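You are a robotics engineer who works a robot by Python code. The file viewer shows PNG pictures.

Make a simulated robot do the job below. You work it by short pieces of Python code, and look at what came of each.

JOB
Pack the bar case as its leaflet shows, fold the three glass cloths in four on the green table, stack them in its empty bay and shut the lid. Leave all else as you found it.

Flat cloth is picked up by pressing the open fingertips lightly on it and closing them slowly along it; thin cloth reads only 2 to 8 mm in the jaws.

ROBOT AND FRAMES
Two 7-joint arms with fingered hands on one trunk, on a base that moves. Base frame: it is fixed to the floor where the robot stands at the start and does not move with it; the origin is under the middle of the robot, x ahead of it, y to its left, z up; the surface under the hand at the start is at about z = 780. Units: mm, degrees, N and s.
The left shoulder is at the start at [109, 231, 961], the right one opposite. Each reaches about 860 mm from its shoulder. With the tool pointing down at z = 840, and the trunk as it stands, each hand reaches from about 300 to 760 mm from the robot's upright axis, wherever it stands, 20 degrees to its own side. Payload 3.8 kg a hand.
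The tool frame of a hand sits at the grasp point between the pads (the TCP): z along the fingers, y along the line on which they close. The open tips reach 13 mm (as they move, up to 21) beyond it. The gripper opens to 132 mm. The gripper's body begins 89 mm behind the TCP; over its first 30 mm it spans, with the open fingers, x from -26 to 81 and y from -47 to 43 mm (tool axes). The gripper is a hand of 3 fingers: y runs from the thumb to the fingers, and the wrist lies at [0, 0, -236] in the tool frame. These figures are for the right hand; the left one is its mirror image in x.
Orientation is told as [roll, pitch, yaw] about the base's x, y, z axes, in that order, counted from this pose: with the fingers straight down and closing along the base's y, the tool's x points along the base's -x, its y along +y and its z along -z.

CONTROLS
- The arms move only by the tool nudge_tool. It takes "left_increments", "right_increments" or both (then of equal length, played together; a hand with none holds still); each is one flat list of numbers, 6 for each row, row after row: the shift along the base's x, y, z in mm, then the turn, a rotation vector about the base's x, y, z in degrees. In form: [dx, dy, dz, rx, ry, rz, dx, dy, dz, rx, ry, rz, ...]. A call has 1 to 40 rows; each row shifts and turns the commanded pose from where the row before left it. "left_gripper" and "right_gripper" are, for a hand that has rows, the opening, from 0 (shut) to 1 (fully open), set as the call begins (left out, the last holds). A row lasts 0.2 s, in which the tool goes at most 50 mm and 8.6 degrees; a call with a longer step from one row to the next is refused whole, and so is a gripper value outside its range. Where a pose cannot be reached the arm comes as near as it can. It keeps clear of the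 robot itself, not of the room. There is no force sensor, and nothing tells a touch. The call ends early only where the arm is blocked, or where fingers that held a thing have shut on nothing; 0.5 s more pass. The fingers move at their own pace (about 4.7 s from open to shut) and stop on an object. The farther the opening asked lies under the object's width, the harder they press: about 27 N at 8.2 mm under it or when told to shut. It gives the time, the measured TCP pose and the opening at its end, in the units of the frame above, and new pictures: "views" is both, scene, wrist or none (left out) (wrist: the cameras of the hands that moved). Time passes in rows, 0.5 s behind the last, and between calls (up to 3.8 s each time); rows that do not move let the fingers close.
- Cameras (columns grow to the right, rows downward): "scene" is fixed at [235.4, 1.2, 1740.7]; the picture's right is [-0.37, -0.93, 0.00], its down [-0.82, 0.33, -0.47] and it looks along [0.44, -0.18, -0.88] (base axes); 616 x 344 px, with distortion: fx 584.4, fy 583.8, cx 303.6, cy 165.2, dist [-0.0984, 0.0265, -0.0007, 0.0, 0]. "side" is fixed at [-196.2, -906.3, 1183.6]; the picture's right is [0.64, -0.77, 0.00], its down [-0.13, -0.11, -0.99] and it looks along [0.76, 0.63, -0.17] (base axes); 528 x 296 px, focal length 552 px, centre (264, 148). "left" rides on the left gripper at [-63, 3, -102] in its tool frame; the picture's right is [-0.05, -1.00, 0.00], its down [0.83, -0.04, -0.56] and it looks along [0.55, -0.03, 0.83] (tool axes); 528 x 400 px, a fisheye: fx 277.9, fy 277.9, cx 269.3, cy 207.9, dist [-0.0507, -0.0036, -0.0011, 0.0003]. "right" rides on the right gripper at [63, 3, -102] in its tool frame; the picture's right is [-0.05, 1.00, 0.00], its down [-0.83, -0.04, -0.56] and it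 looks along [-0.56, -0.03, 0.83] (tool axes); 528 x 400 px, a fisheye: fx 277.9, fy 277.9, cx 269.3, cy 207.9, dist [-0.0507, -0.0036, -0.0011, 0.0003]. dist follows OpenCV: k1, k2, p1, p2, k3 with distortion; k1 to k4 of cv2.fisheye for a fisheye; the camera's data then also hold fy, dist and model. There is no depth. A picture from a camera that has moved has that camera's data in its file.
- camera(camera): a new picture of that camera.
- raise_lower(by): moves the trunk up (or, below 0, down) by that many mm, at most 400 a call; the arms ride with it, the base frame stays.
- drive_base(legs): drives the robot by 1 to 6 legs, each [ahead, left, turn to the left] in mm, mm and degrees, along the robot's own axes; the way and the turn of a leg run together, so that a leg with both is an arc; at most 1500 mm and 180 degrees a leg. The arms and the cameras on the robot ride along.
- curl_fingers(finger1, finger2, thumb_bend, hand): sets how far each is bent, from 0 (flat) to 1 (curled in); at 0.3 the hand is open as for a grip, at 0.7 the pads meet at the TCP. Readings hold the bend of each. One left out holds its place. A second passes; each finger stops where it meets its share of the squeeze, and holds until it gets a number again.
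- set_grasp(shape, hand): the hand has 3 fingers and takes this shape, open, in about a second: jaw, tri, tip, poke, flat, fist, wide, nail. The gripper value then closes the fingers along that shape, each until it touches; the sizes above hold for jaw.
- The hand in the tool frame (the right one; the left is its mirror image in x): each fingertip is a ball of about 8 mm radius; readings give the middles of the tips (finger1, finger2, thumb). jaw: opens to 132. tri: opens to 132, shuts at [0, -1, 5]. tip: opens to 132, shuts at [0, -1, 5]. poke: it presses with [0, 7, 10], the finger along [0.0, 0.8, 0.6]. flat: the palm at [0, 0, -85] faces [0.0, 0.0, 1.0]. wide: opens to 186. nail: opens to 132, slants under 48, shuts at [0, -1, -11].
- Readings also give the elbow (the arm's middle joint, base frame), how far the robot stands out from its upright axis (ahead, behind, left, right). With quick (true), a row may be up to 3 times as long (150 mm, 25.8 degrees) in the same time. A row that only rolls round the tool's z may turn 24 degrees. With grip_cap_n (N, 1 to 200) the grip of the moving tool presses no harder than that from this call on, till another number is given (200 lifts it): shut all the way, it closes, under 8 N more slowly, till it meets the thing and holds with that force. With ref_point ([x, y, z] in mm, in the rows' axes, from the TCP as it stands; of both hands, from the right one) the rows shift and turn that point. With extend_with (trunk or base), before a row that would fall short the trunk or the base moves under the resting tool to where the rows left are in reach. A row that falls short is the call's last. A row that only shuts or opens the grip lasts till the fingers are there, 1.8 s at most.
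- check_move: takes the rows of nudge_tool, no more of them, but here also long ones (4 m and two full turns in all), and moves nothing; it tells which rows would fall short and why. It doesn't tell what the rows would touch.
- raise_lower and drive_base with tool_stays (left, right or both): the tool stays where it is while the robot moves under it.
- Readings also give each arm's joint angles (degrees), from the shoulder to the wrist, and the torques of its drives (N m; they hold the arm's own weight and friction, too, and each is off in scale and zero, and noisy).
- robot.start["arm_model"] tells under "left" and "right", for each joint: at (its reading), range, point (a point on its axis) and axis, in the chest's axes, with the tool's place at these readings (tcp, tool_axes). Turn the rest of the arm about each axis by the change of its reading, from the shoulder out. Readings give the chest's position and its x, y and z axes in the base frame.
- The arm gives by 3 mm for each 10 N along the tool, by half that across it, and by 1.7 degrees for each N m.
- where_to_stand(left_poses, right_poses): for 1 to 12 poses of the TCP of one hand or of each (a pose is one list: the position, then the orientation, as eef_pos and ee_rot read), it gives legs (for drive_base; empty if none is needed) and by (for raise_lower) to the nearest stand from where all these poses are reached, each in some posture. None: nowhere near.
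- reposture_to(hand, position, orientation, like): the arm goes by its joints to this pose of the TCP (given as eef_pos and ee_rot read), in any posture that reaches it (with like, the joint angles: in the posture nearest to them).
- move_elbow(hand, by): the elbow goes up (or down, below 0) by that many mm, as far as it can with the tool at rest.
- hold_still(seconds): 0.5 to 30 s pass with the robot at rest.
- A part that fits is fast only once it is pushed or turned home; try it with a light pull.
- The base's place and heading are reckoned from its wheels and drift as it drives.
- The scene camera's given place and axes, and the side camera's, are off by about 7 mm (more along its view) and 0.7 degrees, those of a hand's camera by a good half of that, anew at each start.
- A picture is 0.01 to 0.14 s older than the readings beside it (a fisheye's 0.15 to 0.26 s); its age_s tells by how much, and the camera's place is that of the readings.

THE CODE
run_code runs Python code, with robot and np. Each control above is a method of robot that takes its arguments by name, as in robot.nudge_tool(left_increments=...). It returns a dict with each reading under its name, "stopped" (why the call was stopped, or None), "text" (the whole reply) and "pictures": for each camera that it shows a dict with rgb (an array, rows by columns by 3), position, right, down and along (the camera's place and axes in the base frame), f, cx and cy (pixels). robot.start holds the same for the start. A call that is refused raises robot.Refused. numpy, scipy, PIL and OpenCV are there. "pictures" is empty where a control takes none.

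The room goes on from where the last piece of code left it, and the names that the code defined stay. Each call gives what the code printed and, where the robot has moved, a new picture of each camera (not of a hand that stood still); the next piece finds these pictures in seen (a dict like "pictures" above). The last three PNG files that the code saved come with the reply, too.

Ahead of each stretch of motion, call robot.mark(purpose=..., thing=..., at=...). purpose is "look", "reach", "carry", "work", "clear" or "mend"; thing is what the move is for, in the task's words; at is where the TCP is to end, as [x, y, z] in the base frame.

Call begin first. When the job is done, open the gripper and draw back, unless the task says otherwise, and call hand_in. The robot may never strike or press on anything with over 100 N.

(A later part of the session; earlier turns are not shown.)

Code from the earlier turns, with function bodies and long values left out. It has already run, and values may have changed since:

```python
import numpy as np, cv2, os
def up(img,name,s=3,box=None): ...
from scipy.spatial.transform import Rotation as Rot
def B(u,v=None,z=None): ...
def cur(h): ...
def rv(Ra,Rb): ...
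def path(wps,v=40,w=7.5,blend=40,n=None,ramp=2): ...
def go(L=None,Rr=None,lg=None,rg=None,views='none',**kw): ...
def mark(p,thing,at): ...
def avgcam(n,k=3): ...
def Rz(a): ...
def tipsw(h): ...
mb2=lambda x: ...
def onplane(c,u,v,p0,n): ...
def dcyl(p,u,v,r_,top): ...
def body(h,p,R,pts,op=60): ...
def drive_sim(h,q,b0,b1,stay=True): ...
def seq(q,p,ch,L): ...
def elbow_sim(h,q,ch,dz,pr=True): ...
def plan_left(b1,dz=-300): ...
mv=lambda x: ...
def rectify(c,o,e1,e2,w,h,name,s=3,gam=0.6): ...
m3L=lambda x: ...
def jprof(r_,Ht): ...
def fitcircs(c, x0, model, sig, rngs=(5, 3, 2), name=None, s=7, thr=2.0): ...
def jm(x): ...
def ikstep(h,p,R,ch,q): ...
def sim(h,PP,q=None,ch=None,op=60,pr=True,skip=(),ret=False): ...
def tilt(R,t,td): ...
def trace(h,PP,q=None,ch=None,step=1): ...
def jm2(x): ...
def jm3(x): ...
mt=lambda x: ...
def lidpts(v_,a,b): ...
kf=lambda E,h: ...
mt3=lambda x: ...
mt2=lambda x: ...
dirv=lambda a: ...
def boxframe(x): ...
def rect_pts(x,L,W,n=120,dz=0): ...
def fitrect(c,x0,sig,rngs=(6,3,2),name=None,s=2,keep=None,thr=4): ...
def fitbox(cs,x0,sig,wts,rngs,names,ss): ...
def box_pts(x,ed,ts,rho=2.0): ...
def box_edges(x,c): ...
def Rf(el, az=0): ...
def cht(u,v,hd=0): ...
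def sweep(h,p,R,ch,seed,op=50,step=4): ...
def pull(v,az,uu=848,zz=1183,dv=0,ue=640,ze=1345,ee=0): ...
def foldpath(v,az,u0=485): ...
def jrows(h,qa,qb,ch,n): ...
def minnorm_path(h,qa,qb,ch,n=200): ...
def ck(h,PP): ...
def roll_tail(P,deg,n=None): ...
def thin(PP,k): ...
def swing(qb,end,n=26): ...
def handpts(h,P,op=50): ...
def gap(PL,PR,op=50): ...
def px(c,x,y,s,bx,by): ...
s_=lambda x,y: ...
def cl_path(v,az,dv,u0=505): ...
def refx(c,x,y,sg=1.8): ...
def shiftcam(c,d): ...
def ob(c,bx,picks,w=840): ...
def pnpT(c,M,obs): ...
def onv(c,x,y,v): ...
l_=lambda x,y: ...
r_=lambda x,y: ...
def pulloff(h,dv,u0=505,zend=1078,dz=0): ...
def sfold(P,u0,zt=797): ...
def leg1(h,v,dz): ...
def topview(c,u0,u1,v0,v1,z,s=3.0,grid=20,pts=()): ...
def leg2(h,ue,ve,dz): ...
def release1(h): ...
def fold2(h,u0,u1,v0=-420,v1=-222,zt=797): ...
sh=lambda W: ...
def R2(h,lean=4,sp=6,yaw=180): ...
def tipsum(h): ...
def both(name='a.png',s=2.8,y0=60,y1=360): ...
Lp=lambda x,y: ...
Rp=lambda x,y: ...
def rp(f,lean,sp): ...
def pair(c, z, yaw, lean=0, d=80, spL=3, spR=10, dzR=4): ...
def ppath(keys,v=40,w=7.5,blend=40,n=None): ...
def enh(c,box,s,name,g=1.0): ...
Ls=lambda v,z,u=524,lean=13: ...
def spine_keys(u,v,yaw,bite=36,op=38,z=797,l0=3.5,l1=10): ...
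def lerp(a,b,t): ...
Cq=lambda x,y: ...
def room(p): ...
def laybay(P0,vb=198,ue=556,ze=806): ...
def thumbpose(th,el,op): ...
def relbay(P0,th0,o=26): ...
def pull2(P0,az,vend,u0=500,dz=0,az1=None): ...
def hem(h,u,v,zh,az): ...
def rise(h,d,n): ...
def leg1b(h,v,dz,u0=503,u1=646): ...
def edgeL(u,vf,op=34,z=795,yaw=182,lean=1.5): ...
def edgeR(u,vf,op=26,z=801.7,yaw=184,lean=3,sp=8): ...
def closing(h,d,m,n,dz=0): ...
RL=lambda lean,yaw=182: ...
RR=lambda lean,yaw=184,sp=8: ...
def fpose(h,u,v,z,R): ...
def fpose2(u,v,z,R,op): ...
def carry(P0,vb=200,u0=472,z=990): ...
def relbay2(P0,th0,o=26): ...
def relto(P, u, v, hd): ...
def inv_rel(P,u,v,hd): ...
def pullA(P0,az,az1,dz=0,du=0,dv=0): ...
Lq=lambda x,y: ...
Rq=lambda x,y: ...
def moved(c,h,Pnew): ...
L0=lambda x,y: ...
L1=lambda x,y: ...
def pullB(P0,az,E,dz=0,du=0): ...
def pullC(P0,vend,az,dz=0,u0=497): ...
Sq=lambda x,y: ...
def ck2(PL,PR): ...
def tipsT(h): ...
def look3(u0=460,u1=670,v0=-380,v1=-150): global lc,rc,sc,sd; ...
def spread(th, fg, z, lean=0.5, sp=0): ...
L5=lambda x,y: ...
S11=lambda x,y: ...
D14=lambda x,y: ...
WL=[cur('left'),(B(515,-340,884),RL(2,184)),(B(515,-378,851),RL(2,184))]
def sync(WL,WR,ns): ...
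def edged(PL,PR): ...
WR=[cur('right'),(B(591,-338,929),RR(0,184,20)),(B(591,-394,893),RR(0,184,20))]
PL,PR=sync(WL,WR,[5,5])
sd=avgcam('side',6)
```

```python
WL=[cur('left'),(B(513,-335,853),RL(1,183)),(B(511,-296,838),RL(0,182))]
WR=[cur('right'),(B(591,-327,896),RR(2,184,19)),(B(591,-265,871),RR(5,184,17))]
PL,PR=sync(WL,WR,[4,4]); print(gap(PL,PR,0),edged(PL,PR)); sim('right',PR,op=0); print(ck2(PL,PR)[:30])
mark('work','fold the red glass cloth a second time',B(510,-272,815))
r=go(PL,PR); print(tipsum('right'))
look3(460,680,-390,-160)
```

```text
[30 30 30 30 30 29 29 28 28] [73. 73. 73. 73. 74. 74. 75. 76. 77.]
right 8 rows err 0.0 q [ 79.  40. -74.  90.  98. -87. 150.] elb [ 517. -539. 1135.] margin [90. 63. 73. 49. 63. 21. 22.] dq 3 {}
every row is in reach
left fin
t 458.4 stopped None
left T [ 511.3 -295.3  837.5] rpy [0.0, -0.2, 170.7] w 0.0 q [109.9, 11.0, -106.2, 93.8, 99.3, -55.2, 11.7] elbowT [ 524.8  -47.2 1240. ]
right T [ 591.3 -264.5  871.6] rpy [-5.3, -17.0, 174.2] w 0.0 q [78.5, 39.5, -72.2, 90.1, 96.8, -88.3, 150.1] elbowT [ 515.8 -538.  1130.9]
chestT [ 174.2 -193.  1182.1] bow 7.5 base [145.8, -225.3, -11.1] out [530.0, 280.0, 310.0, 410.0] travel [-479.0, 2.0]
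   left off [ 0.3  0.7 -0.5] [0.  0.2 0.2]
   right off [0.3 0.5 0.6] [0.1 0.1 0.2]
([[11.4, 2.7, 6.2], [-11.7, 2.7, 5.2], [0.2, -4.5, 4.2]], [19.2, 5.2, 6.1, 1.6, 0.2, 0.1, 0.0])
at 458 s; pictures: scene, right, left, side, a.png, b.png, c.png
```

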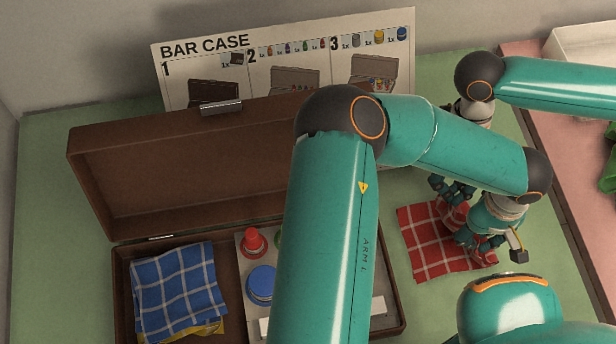

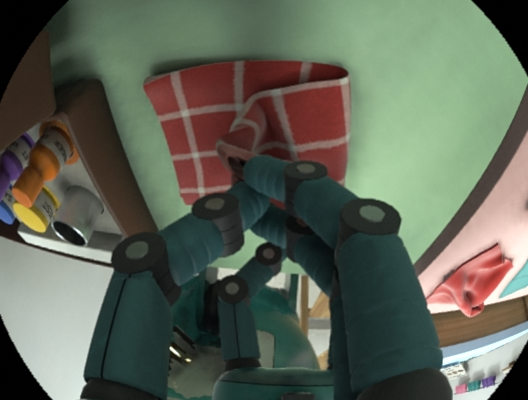

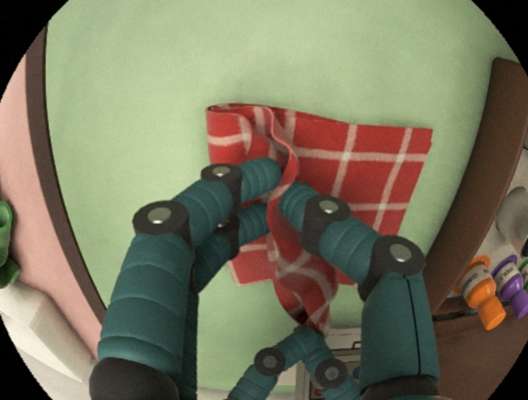

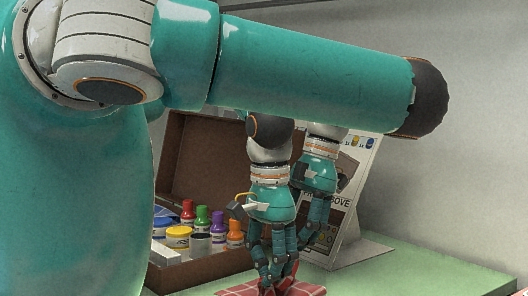

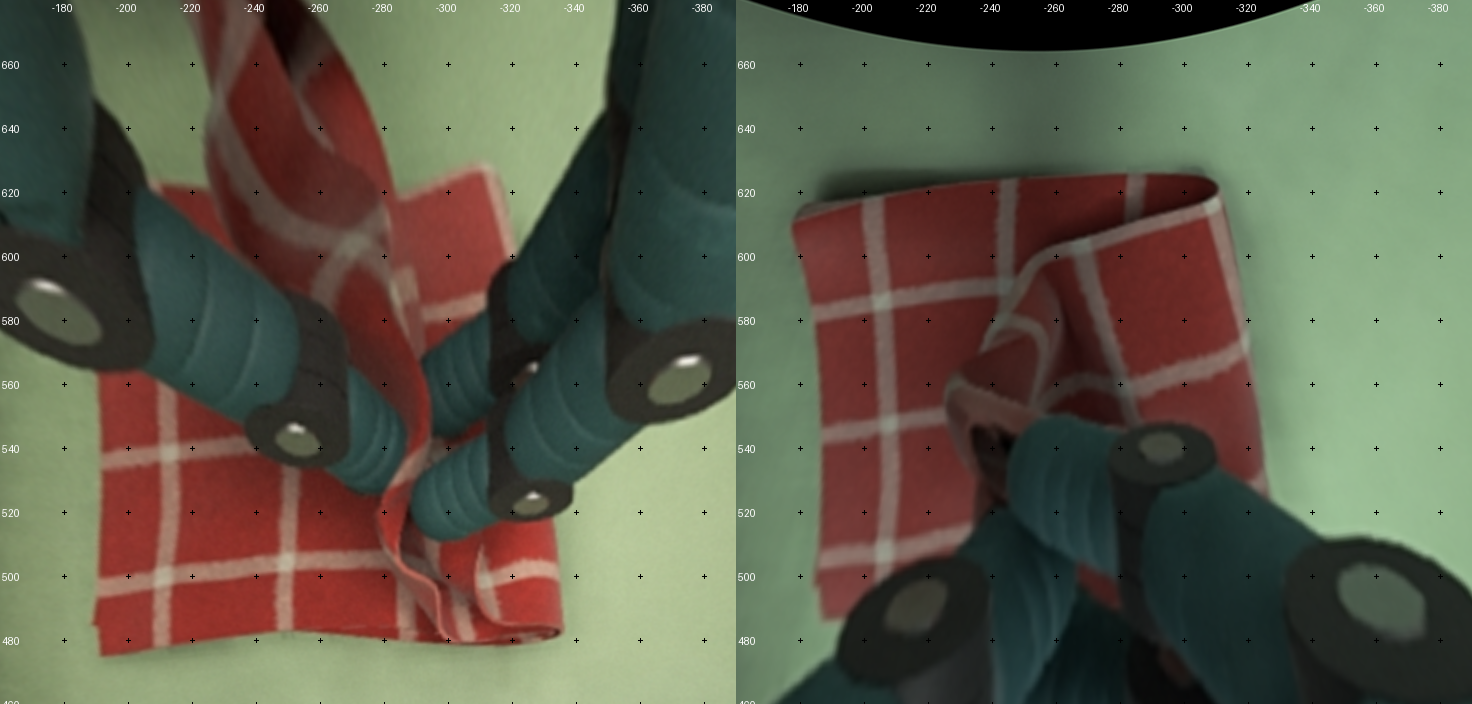

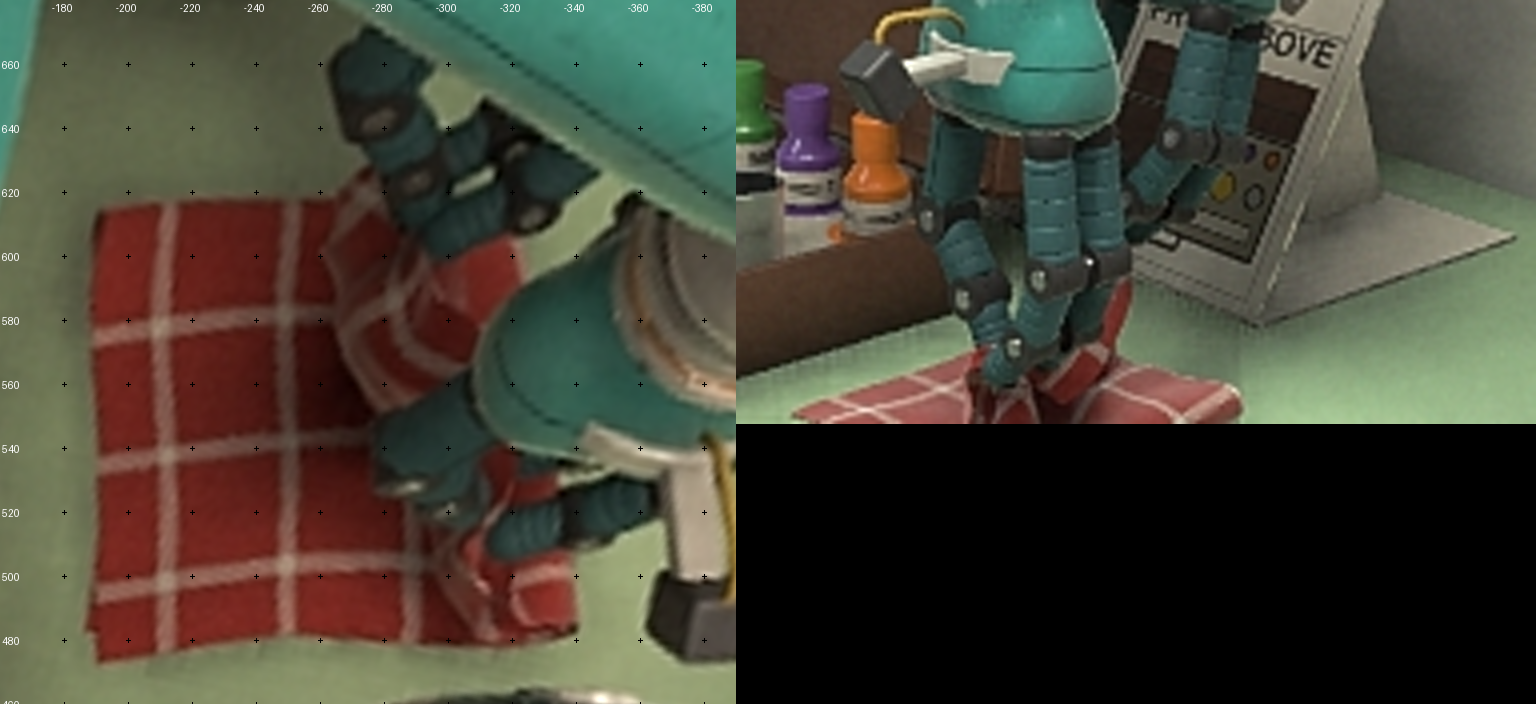

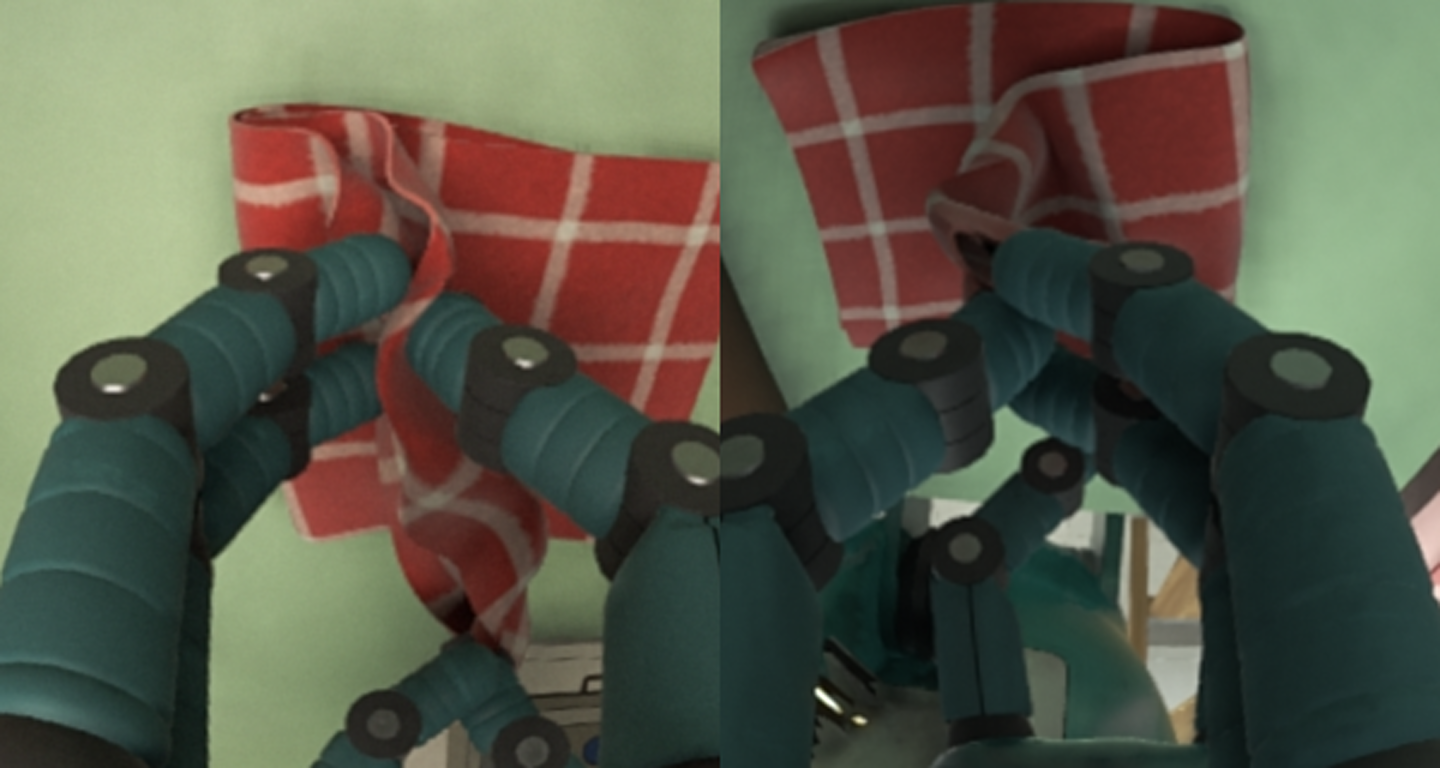

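```python
WL=[cur('left'),(B(510,-272,820),RL(2,180))]
WR=[cur('right'),(B(600,-270,850),RR(6,182,14))]
PL,PR=sync(WL,WR,[5]); print(gap(PL,PR,0),edged(PL,PR)); print(ck2(PL,PR)[:30])
r=go(PL,PR); print(tipsum('right'))
look3(460,680,-390,-160)
```

```text
[28 27 26 26 26 27] [77. 77. 76. 77. 78. 78.]
every row is in reach
left fin
t 459.9 stopped None
left T [ 509.5 -271.9  820.6] rpy [-2.0, 0.2, 168.4] w 0.0 q [108.7, 11.9, -108.6, 96.0, 96.7, -54.8, 11.2] elbowT [ 527.5  -39.6 1234.2]
right T [ 599.9 -270.1  849.9] rpy [-6.1, -13.9, 172.0] w 0.0 q [76.1, 40.7, -72.6, 91.0, 93.0, -84.2, 151.1] elbowT [ 509.5 -548.2 1120.9]
chestT [ 174.2 -193.  1182.1] bow 7.5 base [145.8, -225.3, -11.1] out [520.0, 280.0, 310.0, 420.0] travel [-479.0, 2.0]
   left off [-0.5  0.1  0.6] [-0.  -0.2 -0.1]
   right off [-0.1 -0.1 -0.1] [-0.1 -0.   0. ]
([[11.4, 2.7, 6.2], [-11.7, 2.7, 5.2], [0.4, -4.1, 5.2]], [19.5, 5.3, 6.2, 1.7, 0.3, 0.0, 0.1])
at 460 s; pictures: scene, right, left, side, a.png, b.png, c.png
```

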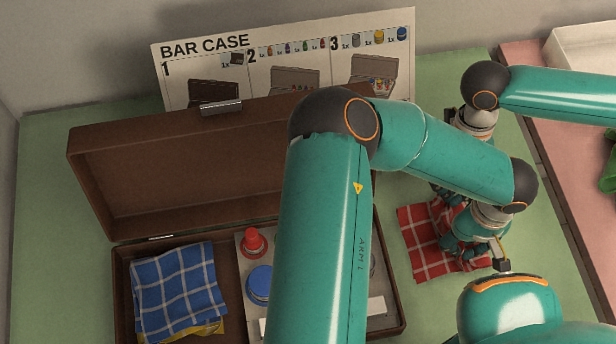

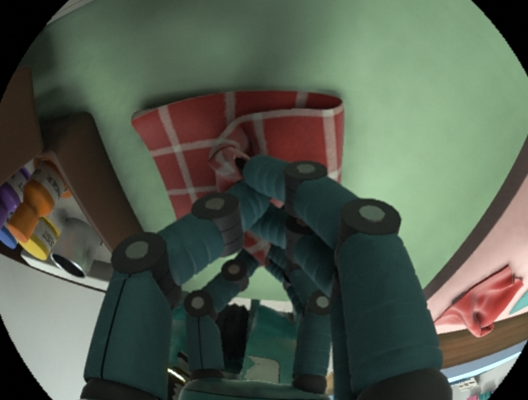

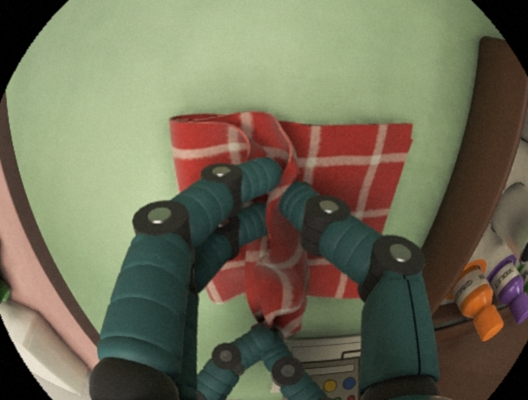

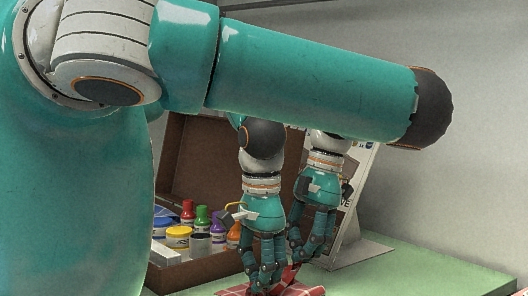

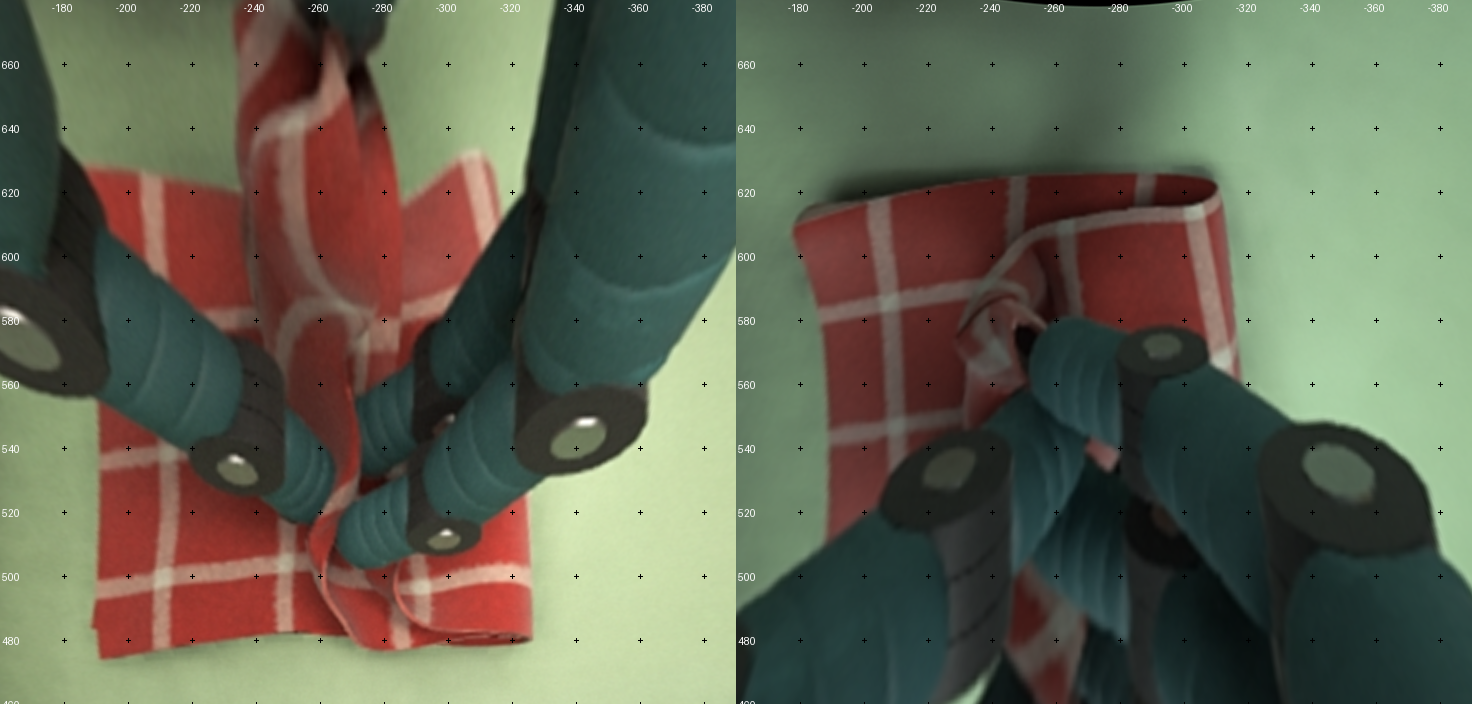

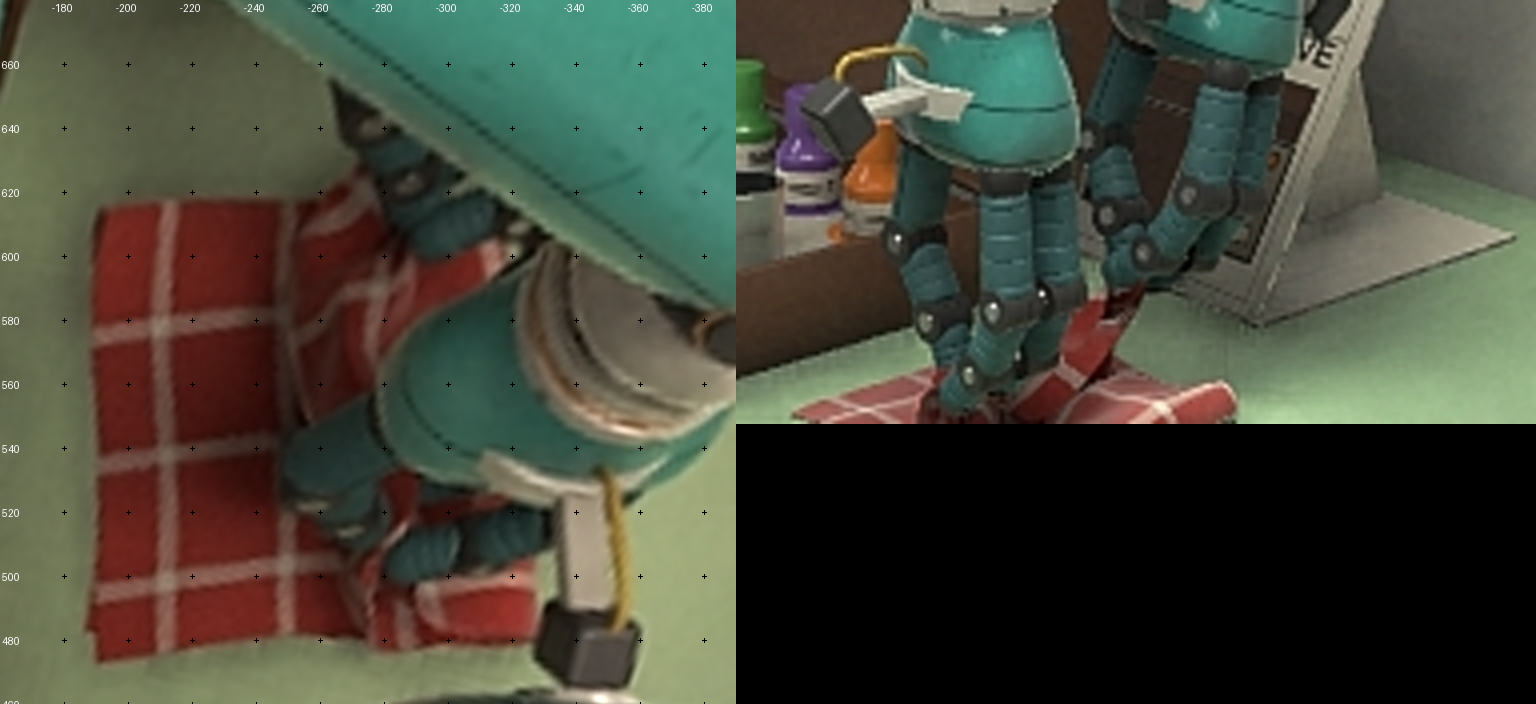

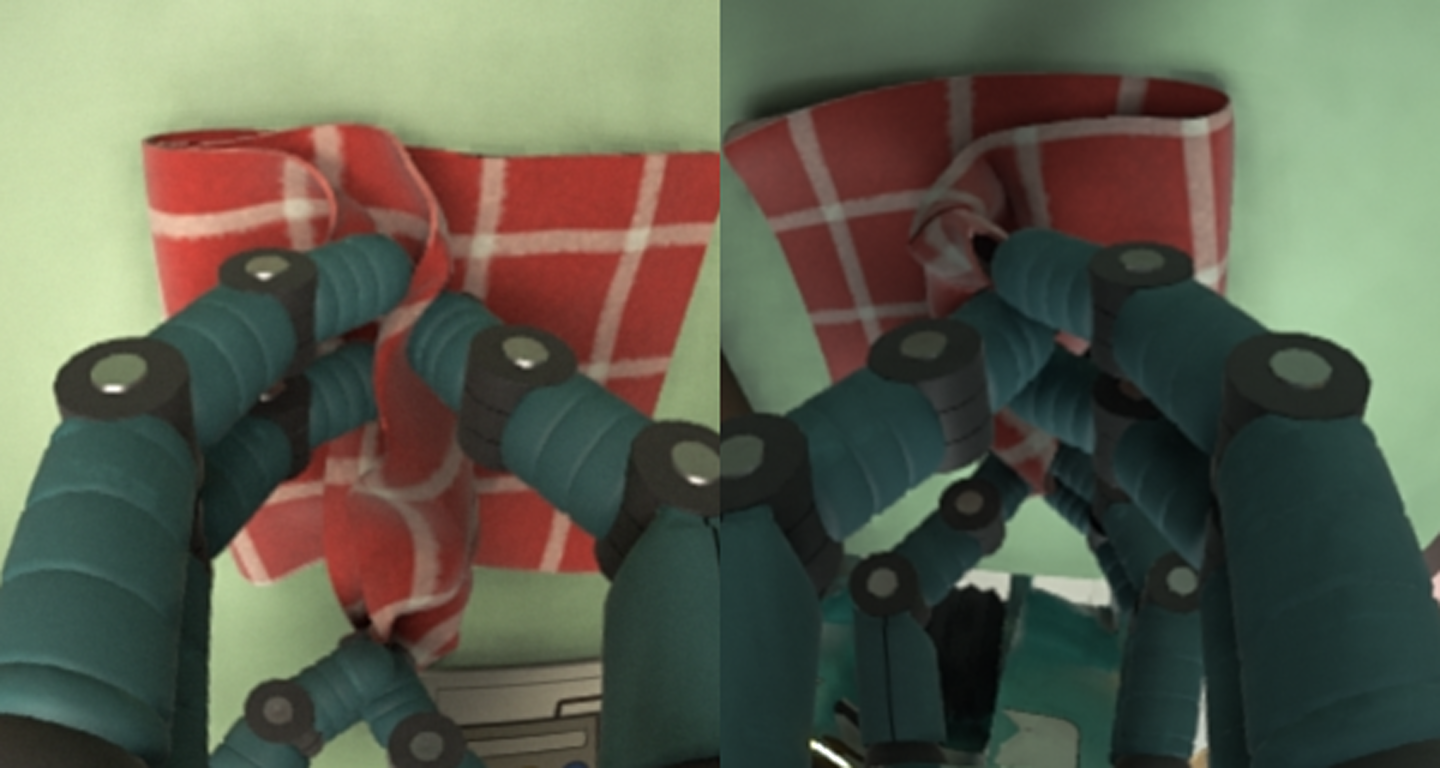

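```python
WL=[cur('left'),(B(509,-257,804),RL(2,180))]
WR=[cur('right'),(B(600,-236,838),RR(14,183,14))]
PL,PR=sync(WL,WR,[4]); print(gap(PL,PR,0),edged(PL,PR)); print(ck2(PL,PR)[:30])
mark('work','lay the red glass cloth\'s second fold down',WL[-1][0])
r=go(PL,PR)
f0=np.mean(tipsT('left')[:2],0); print(f0)
keys=[(0,0,5,6),(0,0,10,12),(0,0,16,18),(0,0,22,24),(0,0,27,30),(0,0,31,36),(0,0,33,40),(0,0,33,40)]
OL=[cur('left')]+[fpose2(f0[0],f0[1]+dv,f0[2]+dz,RL(l,180),op) for dv,dz,l,op in keys]
P=cur('right'); OR=[lerp(P,(B(604,-218,836),RR(26,183,14)),min(1,i/7)) for i in range(9)]
print(gap(OL,OR,30)); print(ck2(OL,OR)[:30])
r=go(OL,OR,lg=0.30); print(np.round(tipsT('left'),1)); print(tipsum('right'))
look3(460,680,-390,-160)
```

```text
[27 28 28 29 29] [78. 79. 81. 83. 84.]
every row is in reach
left fin
t 461.2 stopped None
left T [ 509.5 -257.5  804.1] rpy [-2.0, 0.2, 168.3] w 0.0 q [107.7, 12.5, -111.2, 97.3, 94.7, -52.3, 12.1] elbowT [ 529.5  -34.1 1229. ]
right T [ 600.1 -235.7  837.3] rpy [-14.7, -13.6, 174.9] w 0.0 q [73.5, 38.7, -71.3, 88.8, 94.5, -78.0, 146.5] elbowT [ 507.4 -542.5 1103.2]
chestT [ 174.1 -193.1 1182. ] bow 7.5 base [145.8, -225.3, -11.1] out [530.0, 280.0, 310.0, 410.0] travel [-479.0, 2.0]
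   left off [ 0.5 -0.5  0.1] [-0.  -0.2 -0.2]
   right off [ 0.1  0.3 -0.7] [ 0.3 -0.  -0.1]
[ 509.4 -262.1  797.6]
[29 29 30 33 39 44 48 49 49]
every row is in reach
left fin
t 462.9 stopped None
left T [ 509.5 -241.4  817.1] rpy [-33.0, -0.2, 168.6] w 40.6 q [109.1, -7.4, -113.5, 70.9, 111.4, -83.5, 1.0] elbowT [ 488.4 -133.3 1197.1]
right T [ 603.7 -218.3  836.8] rpy [-26.5, -12.4, 177.8] w 0.0 q [68.2, 40.0, -66.4, 88.1, 98.0, -72.1, 138.2] elbowT [ 493.9 -557.6 1081.1]
chestT [ 174.6 -193.  1181.8] bow 7.6 base [145.8, -225.3, -11.1] out [530.0, 280.0, 320.0, 430.0] travel [-479.0, 2.0]
   left off [ 0.2  0.1 -0.1] [0.  0.2 0.1]
   right off [-0.3 -0.3  0.8] [-0.2 -0.2  0.1]
[[ 497.2 -262.5  798.3]
 [ 521.1 -261.9  798.4]
 [ 508.7 -213.7  829.7]]
([[11.5, 1.4, 5.6], [-11.7, 2.7, 5.2], [0.4, -4.1, 5.2]], [18.9, 5.1, 6.2, 2.8, 0.5, 0.2, -0.0])
at 463 s; pictures: scene, right, left, side, a.png, b.png, c.png
```

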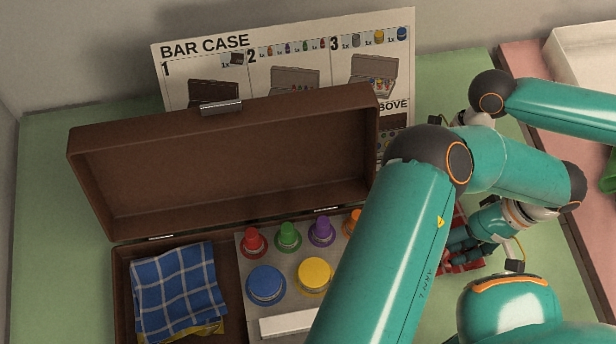

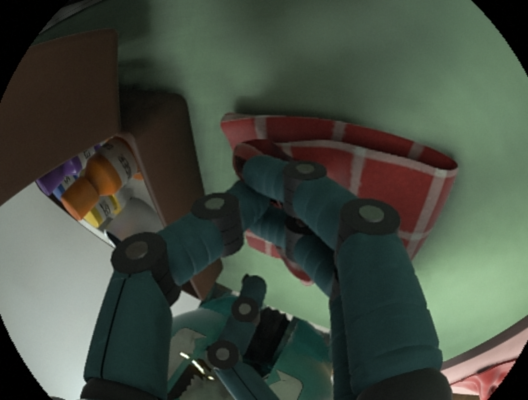

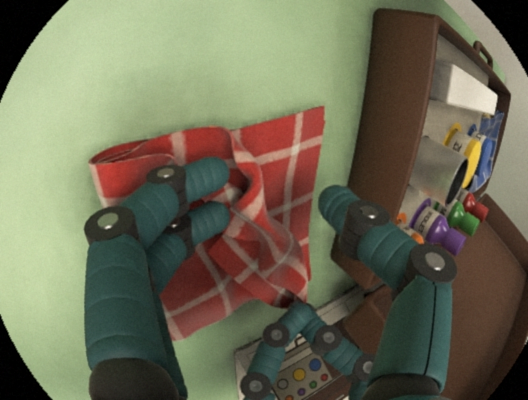

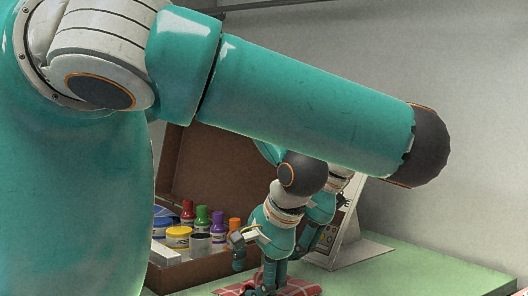

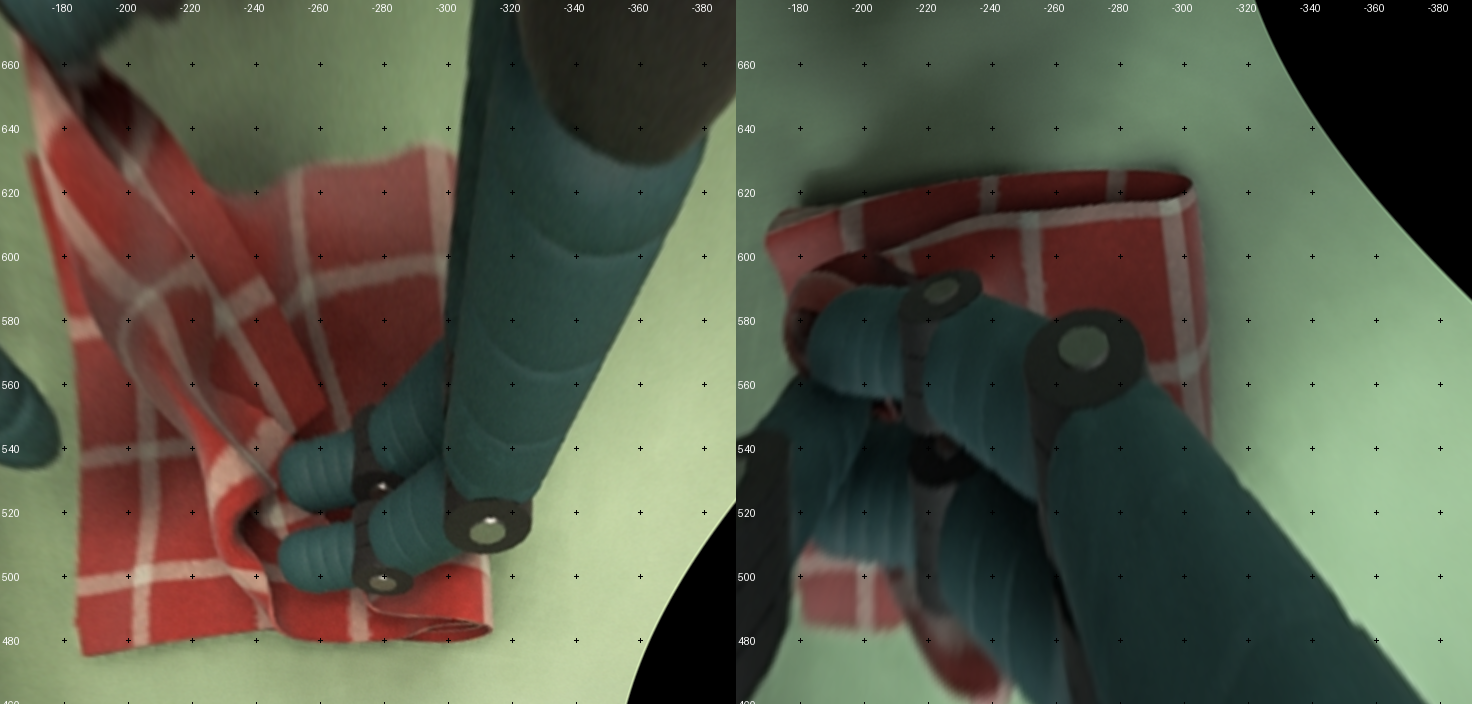

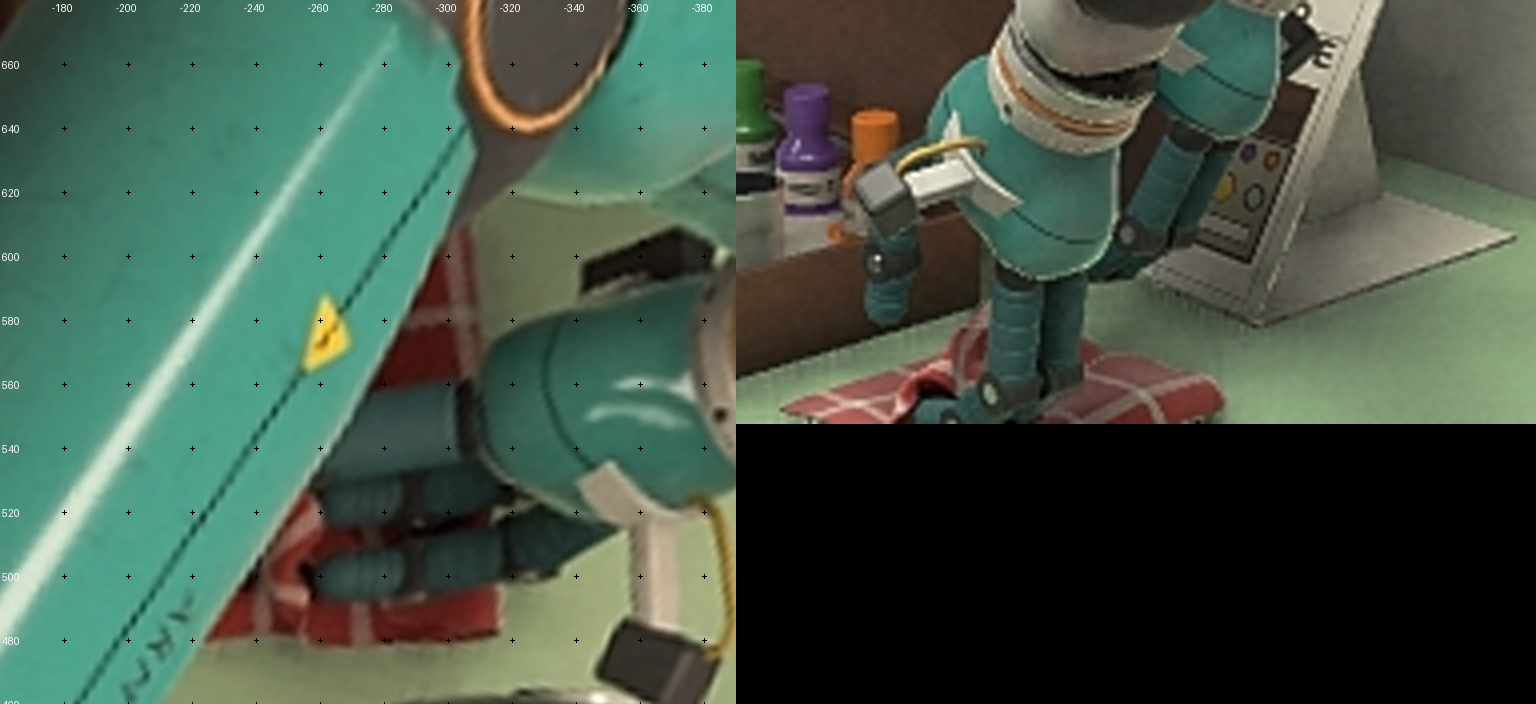

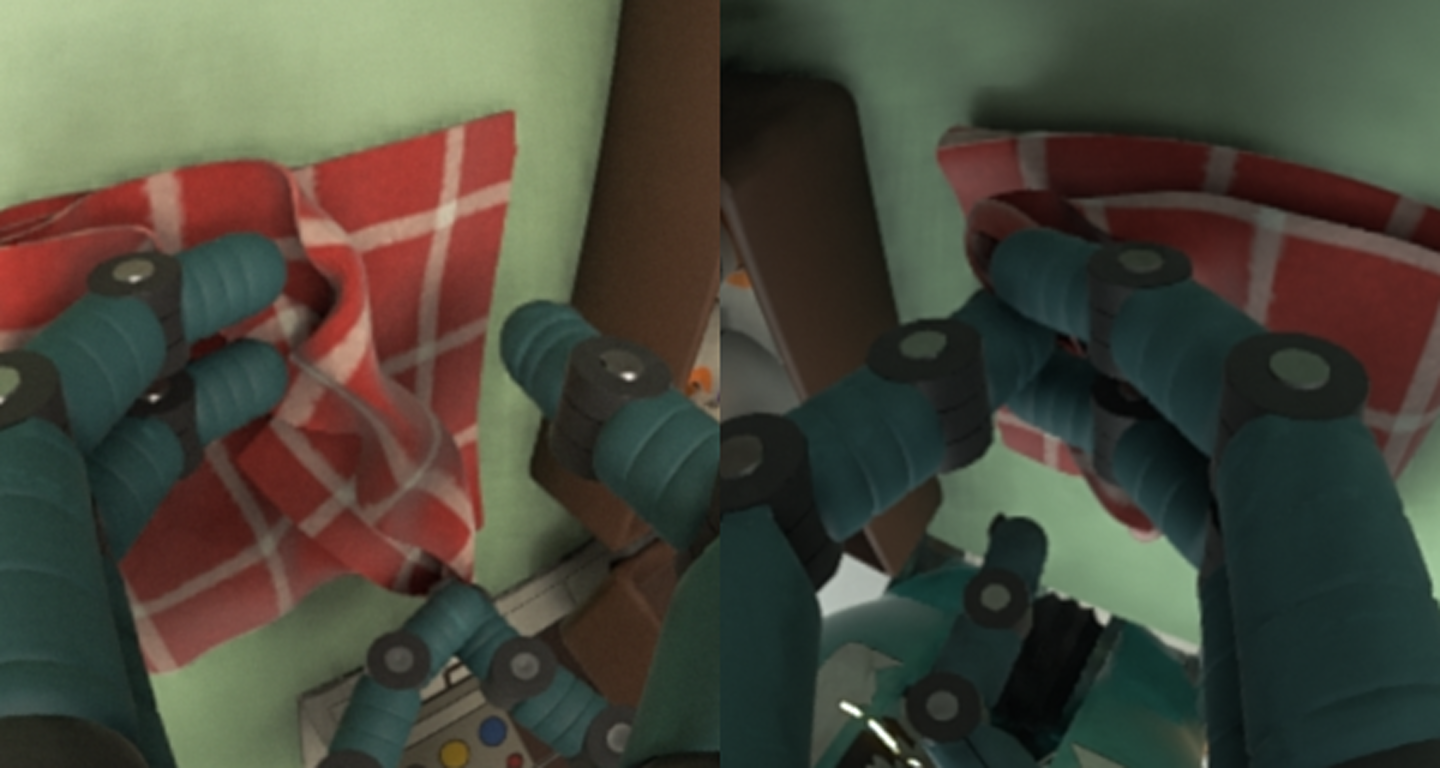

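```python
OL=path([cur('left'),fpose2(511,-266,809,RL(33,180),44),fpose2(522,-290,809,RL(32,180),50)],n=5,blend=8)
OR=path([cur('right'),(B(604,-214,853),RR(22,183,17))],n=5)
print(gap(OL,OR,50)); sim('left',OL,op=50); print(ck2(OL,OR)[:30])
mark('work','turn the red glass cloth\'s flap over',OL[-1][0])
r=go(OL,OR,lg=0.38); print(np.round(tipsT('left'),1)); print(tipsum('right'))
look3(460,680,-390,-160)
lc=avgcam('left',5); sd=avgcam('side',6); up(lc['rgb'],'c.png',6,(170,110,350,320)); up(sd['rgb'],'b.png',12,(205,240,330,296))
```

```text
[49 49 51 58 58 56]
left 5 rows err 0.0 q [ 108.   -9. -110.   64.  110.  -88.   -2.] elb [ 484. -140. 1191.] margin [ 60.  14.  34.  62.  53.  27. 170.] dq 3 {'table': (9, 'fing', 1)}
every row is in reach
left fin
t 466.1 stopped None
left T [ 521.5 -264.4  831.3] rpy [-32.1, 0.0, 168.6] w 49.8 q [109.5, -9.4, -111.3, 64.6, 111.8, -86.4, -2.3] elbowT [ 482.  -142.8 1195.9]
right T [ 604.  -213.6  852.3] rpy [-22.9, -15.8, 177.8] w 0.0 q [71.9, 37.4, -67.2, 84.9, 100.0, -77.5, 140.3] elbowT [ 506.6 -538.7 1094. ]
chestT [ 174.6 -192.9 1181.8] bow 7.6 base [145.8, -225.3, -11.1] out [550.0, 280.0, 320.0, 410.0] travel [-479.0, 2.0]
   left off [-0.5  0.3  0.4] [ 0.1 -0.   0.1]
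   right off [ 0.   0.4 -0.7] [-0.   0.1 -0.2]
[[ 510.4 -289.7  809.3]
 [ 533.6 -290.7  809.2]
 [ 521.4 -233.4  846.3]]
([[12.0, 3.2, 6.8], [-11.7, 2.7, 5.2], [0.4, -4.1, 5.2]], [20.0, 4.1, 6.3, 2.6, 0.6, 0.1, 0.0])
at 466 s; pictures: scene, right, left, side, a.png, c.png, b.png
```

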